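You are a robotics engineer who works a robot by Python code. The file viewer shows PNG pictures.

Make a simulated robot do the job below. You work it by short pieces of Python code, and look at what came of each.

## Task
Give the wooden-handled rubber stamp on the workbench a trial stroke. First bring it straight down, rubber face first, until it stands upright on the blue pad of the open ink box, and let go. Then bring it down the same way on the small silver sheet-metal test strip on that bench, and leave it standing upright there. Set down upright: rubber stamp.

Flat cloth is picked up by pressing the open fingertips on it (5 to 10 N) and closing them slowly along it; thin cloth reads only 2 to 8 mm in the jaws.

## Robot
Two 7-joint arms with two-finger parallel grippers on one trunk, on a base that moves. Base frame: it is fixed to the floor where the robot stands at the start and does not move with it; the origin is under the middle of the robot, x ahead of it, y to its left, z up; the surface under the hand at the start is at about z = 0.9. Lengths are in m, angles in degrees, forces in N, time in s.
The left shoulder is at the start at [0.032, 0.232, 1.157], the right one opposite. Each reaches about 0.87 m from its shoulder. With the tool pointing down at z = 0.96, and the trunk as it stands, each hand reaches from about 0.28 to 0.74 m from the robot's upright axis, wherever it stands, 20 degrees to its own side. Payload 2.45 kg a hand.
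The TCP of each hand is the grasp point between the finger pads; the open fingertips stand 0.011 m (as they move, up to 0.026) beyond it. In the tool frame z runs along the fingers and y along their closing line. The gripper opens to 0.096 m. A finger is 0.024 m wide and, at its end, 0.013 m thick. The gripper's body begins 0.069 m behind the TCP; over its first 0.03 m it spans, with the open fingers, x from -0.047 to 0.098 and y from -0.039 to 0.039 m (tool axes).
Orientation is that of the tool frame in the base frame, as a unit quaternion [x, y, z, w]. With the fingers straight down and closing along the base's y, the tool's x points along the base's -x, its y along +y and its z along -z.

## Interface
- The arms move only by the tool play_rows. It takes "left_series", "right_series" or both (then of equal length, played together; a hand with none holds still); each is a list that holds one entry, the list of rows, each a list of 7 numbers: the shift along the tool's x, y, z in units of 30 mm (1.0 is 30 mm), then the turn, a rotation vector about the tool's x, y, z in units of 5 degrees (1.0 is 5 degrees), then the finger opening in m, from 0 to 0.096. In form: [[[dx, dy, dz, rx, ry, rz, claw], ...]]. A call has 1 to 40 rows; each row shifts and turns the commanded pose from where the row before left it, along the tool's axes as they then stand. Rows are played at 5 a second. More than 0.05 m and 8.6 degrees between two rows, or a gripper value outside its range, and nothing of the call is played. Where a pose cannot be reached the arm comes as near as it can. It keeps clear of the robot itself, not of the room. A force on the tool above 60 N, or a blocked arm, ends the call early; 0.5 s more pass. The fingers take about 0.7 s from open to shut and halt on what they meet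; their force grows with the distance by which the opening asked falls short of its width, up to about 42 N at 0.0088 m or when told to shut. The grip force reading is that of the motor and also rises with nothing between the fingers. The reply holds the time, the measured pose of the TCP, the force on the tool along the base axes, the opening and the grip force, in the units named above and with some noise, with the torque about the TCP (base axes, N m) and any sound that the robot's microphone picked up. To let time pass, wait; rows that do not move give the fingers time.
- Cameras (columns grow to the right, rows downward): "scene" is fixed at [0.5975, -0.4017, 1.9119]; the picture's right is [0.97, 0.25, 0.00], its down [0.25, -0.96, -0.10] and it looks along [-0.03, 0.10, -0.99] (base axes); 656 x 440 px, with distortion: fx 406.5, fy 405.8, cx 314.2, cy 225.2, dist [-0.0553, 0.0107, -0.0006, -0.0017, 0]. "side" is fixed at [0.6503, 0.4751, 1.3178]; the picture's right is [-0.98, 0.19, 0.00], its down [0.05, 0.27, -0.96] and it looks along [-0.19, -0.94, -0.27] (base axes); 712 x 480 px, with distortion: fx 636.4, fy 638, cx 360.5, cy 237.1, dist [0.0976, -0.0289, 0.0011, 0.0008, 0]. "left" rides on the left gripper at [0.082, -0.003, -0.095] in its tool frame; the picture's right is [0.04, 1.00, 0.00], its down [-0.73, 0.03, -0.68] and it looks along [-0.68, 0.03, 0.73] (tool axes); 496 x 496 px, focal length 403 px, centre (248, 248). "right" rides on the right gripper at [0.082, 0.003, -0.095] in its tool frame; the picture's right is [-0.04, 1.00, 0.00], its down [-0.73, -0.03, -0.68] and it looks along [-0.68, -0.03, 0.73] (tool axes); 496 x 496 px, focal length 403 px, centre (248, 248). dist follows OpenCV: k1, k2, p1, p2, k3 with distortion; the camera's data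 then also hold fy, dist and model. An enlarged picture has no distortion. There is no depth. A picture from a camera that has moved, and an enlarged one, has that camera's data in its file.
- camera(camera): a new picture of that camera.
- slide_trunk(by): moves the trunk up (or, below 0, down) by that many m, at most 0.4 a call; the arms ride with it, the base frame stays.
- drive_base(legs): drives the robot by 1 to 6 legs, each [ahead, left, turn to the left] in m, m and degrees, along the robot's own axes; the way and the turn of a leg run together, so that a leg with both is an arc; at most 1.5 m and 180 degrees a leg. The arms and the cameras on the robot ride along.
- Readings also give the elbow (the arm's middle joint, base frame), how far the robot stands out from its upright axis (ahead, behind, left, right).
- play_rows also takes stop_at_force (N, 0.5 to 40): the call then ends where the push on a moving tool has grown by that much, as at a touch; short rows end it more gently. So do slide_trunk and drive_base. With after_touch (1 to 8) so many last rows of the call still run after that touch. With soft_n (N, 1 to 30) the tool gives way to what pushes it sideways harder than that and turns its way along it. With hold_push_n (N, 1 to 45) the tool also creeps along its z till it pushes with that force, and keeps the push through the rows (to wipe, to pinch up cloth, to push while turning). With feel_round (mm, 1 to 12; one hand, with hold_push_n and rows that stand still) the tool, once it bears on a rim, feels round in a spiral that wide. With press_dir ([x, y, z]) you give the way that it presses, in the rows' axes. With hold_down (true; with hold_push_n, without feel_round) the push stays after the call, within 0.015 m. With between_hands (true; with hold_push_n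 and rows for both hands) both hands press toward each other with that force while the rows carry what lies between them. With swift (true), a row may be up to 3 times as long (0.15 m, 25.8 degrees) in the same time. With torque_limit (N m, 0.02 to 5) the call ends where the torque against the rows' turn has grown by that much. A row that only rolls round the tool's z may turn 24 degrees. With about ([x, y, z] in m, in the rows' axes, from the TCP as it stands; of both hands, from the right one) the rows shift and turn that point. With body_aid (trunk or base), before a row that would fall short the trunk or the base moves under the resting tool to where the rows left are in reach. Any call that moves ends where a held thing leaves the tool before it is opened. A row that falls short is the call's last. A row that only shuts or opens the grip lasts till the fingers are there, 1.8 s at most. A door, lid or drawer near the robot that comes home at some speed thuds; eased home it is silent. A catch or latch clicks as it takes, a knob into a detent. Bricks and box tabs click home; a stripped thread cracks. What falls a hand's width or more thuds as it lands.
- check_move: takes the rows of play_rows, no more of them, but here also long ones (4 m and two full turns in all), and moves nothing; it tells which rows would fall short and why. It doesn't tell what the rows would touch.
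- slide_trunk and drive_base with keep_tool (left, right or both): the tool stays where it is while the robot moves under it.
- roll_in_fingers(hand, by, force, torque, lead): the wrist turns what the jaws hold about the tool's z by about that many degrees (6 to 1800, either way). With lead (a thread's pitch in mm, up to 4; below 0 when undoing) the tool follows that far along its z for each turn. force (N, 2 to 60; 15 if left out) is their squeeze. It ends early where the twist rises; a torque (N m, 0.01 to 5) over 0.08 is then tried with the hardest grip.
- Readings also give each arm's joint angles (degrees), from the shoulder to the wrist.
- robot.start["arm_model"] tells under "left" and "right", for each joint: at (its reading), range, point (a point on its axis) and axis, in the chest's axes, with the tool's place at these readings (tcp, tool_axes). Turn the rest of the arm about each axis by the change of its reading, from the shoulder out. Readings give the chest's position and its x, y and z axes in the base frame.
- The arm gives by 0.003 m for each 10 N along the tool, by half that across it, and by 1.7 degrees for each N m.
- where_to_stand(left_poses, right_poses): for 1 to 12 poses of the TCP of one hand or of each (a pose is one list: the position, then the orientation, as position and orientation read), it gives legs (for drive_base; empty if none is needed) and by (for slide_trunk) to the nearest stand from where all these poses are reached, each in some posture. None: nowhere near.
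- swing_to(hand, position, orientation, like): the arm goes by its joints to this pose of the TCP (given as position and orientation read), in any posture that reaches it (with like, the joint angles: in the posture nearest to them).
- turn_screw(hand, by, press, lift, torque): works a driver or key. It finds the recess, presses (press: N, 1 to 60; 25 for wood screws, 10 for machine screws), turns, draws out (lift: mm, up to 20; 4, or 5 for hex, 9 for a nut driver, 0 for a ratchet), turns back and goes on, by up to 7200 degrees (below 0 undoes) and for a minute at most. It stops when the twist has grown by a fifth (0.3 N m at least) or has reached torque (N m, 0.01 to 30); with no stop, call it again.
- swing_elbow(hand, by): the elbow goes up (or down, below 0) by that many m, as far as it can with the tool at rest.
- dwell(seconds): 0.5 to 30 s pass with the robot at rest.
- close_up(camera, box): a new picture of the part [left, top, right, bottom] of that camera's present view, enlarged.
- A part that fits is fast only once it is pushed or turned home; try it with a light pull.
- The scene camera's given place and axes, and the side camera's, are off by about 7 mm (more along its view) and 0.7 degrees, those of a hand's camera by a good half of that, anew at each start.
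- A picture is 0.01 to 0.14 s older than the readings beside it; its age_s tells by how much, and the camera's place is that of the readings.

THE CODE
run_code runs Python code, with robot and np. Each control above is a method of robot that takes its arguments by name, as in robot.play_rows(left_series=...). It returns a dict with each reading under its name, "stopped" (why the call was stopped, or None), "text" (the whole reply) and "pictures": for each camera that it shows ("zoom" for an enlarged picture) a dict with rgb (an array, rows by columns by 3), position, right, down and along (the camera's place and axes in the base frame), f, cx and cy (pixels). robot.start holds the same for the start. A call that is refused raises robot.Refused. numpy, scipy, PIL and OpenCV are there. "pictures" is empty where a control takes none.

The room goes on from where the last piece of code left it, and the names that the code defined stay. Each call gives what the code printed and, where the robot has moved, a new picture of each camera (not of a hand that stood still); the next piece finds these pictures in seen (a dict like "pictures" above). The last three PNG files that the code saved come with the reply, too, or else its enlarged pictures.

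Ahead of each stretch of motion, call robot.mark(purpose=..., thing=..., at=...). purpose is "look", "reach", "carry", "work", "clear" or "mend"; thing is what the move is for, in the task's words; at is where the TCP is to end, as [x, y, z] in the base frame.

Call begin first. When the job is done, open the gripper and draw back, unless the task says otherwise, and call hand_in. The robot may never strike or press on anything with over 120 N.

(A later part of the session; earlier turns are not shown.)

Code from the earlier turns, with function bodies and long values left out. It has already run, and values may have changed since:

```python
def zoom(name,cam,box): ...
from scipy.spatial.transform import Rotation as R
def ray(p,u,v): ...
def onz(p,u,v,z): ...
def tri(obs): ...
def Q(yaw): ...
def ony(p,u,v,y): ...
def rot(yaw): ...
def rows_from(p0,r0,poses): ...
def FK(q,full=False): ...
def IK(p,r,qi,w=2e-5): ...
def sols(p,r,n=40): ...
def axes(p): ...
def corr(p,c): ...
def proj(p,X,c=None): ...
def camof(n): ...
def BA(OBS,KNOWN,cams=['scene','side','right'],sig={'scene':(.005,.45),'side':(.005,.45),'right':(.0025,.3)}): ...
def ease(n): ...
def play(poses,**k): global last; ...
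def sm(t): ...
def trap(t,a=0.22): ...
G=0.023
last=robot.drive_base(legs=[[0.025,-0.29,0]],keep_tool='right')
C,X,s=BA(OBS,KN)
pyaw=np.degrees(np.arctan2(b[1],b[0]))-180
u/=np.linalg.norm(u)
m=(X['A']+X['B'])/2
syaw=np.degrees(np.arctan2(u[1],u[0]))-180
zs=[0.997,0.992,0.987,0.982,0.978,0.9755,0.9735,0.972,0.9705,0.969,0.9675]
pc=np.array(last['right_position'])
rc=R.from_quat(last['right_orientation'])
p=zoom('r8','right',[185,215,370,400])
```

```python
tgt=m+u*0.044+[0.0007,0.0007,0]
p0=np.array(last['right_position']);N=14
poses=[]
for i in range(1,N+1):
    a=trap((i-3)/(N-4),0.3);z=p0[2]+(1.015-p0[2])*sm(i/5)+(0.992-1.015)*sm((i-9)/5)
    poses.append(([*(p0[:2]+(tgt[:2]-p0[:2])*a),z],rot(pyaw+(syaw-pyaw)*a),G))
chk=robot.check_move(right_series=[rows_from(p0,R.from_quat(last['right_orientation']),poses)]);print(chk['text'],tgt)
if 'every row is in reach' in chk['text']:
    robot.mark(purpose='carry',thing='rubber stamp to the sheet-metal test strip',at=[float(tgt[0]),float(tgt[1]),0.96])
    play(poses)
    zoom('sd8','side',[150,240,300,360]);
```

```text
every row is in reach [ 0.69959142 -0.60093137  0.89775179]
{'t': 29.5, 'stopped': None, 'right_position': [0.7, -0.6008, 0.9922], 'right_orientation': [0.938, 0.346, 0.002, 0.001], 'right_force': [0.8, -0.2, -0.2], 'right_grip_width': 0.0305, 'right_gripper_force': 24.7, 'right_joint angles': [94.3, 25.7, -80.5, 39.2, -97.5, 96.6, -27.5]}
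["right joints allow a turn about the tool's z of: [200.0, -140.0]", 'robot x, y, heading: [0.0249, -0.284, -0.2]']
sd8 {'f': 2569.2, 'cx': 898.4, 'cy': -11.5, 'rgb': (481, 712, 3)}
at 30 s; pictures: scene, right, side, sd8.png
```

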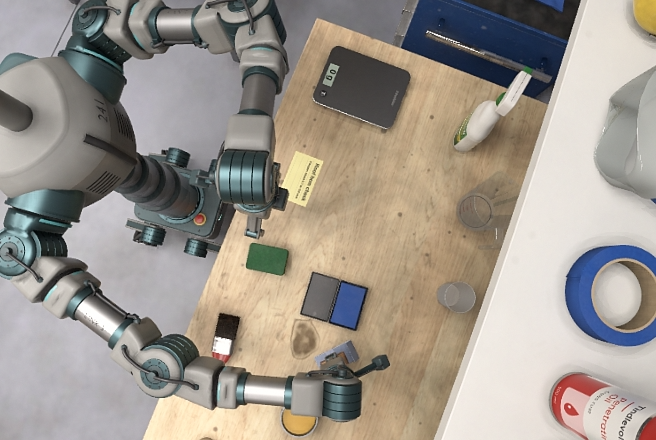

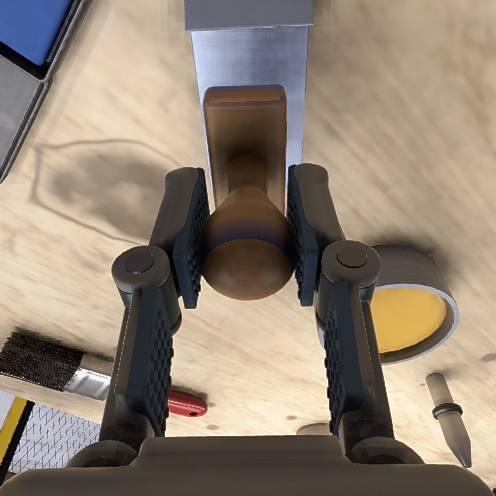

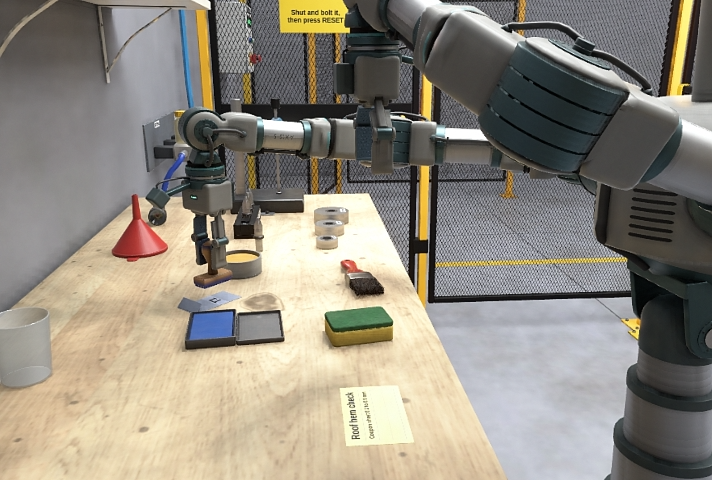

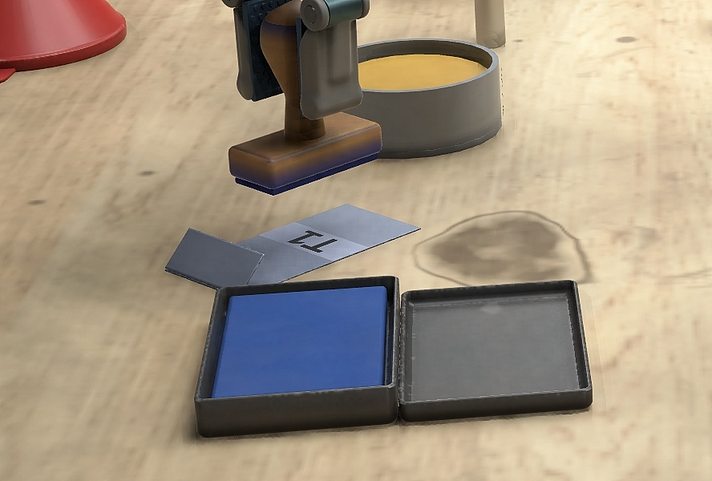

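```python
pr=corr(seen['right'],C['right']);tp=np.array(last['right_position']);tr=R.from_quat(last['right_orientation'])
fl=[tr.inv().apply(onz(pr,a,b,0.912)-tp) for a,b in[(186,29),(313,25)]]
bl=[tr.inv().apply(onz(pr,a,b,tp[2]-0.046)-tp) for a,b in[(203,100),(287,98)]]
print('flange tip',np.round(fl,4),'block end',np.round(bl,4))
gap=min(f[0] for f in fl)-max(b[0] for b in bl);off=np.mean([f[1] for f in fl])-np.mean([b[1] for b in bl]);print(gap,off)
if gap>0.005 and abs(off)<0.005:
    zs=[0.987,0.982,0.977,0.972,0.968,0.965,0.963,0.9615,0.960,0.9585,0.957,0.9555]
    robot.mark(purpose='carry',thing='rubber stamp down on the sheet-metal test strip',at=[float(tgt[0]),float(tgt[1]),0.96])
    play([([tgt[0],tgt[1],z],rot(syaw),G) for z in zs],stop_at_force=3.5)
    zoom('sd9','side',[150,240,300,360]);
```

```text
flange tip [[ 0.0418 -0.0257  0.0802]
 [ 0.0412  0.0236  0.0804]] block end [[ 0.0275 -0.0178  0.046 ]
 [ 0.0271  0.0116  0.0461]]
0.013731268525618946 0.002085615762848745
{'t': 32.5, 'stopped': "stopped in row 12 (right hand): the force on the tool changed by as much as was asked; the commanded pose now lies on the row's line, as far along as the tool got", 'right_position': [0.7, -0.6007, 0.9603], 'right_orientation': [0.938, 0.346, 0.002, 0.001], 'right_force': [0.2, 0.4, -0.1], 'right_grip_width': 0.0305, 'right_gripper_force': 23.7, 'right_joint angles': [91.5, 25.6, -80.8, 38.9, -97.8, 93.6, -27.7]}
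["right joints allow a turn about the tool's z of: [200.0, -140.0]", 'robot x, y, heading: [0.0249, -0.284, -0.2]', "stopped in row 12 (right hand): the force on the tool changed by as much as was asked; the commanded pose now lies on the row's line, as far along as the tool got"]
sd9 {'f': 2569.2, 'cx': 898.4, 'cy': -11.5, 'rgb': (481, 712, 3)}
at 32 s; pictures: scene, right, side, sd9.png
```

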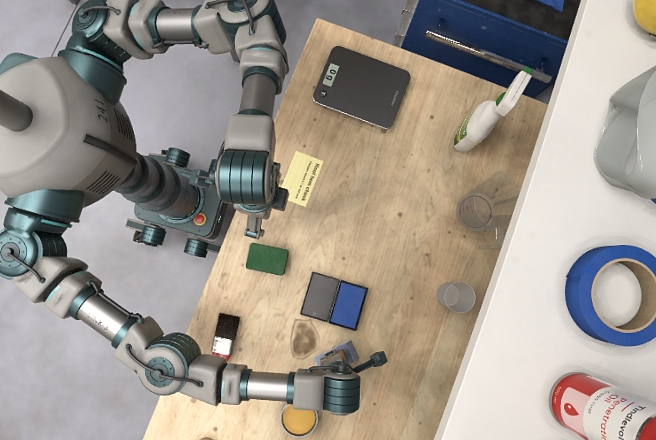

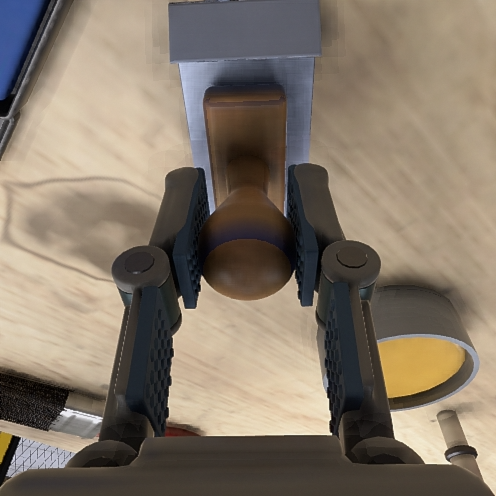

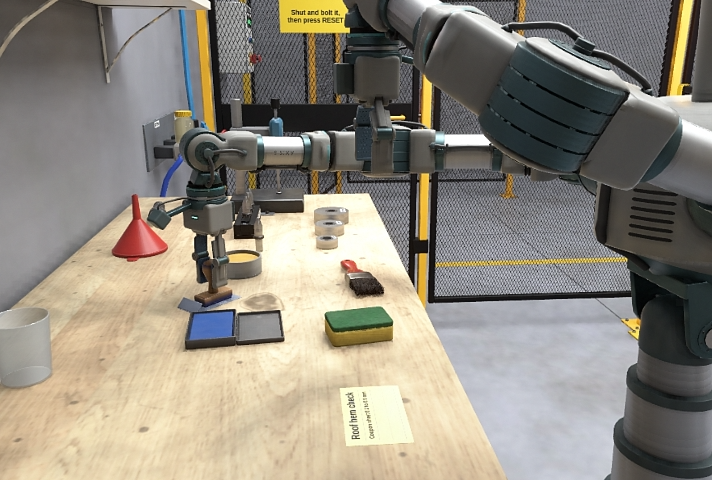

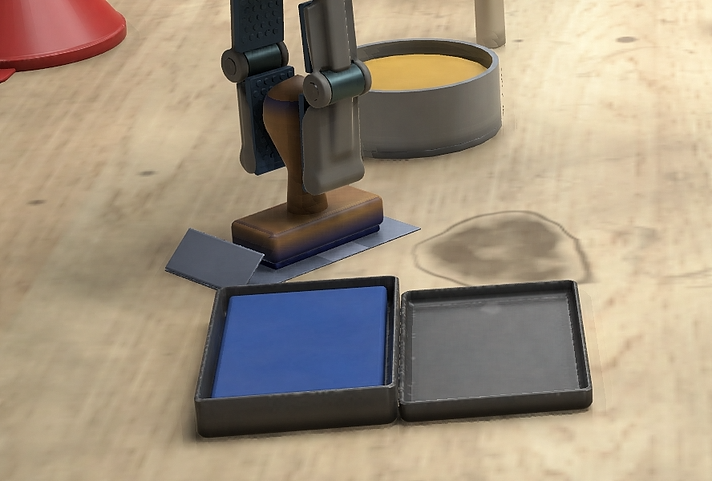

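```python
pc=np.array(last['right_position']);rc=R.from_quat(last['right_orientation'])
g=pc+[-0.07,0,0.14];N=10
poses=[(pc,rc,0.04),(pc,rc,0.088)]+[(pc+(g-pc)*[sm((i-4)/6),0,sm(i/N)],rc,0.088) for i in range(1,N+1)]
chk=robot.check_move(right_series=[rows_from(pc,rc,poses)]);print(chk['text'])
if 'every row is in reach' in chk['text']:
    robot.mark(purpose='clear',thing='rubber stamp, left standing on the test strip',at=g.tolist())
    play(poses)
    zoom('sd10','side',[150,240,300,360]);zoom('sc10','scene',[280,300,400,400]);
```

```text
every row is in reach
{'t': 36.7, 'stopped': None, 'right_position': [0.6312, -0.6023, 1.0992], 'right_orientation': [0.938, 0.346, 0.001, -0.001], 'right_force': [-0.5, 0.7, 0.2], 'right_grip_width': 0.0882, 'right_gripper_force': 0.1, 'right_joint angles': [102.6, 38.0, -79.5, 63.7, -90.5, 107.7, -14.3]}
["right joints allow a turn about the tool's z of: [180.0, -150.0]", 'robot x, y, heading: [0.0249, -0.284, -0.2]']
sd10 {'f': 2569.2, 'cx': 898.4, 'cy': -11.5, 'rgb': (481, 712, 3)}
sc10 {'f': 1760.8, 'cx': 213.7, 'cy': -325.6, 'rgb': (444, 656, 3)}
at 37 s; pictures: scene, right, side, sd10.png, sc10.png
```

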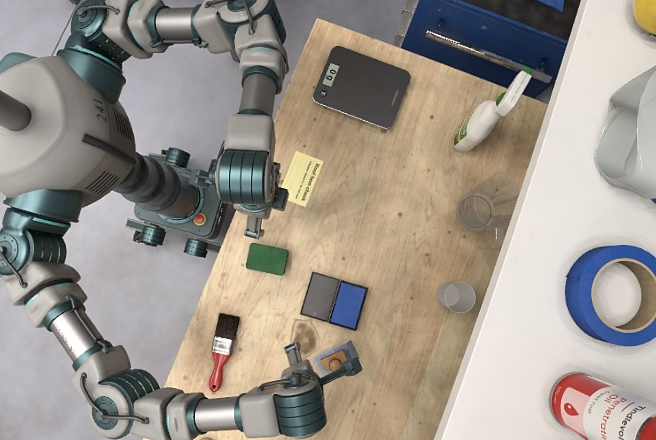

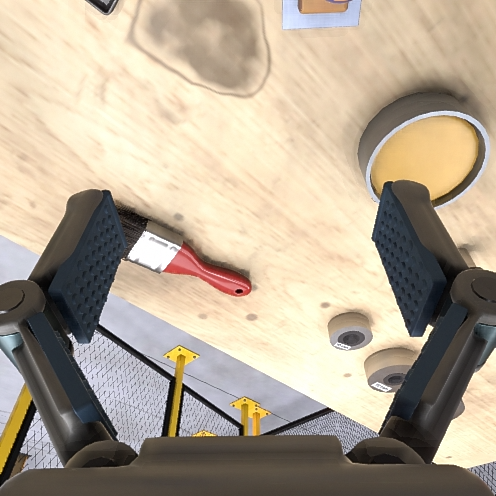

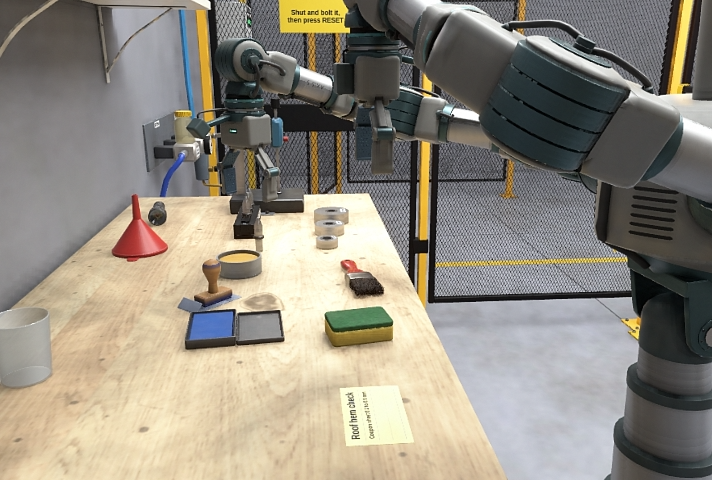

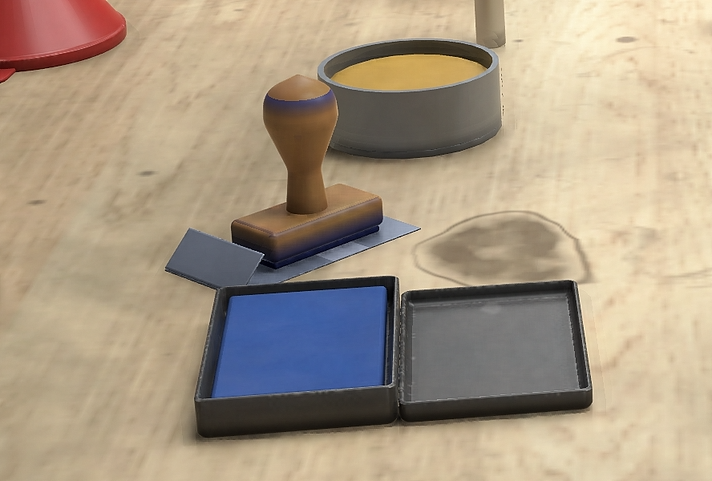

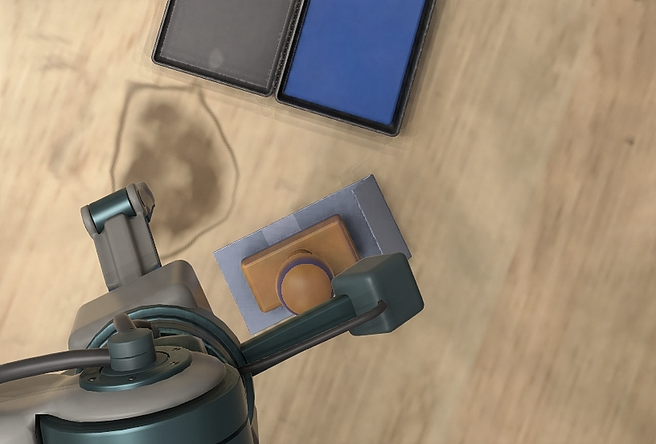

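Request:
hand_in()

```text
Handed in.
```

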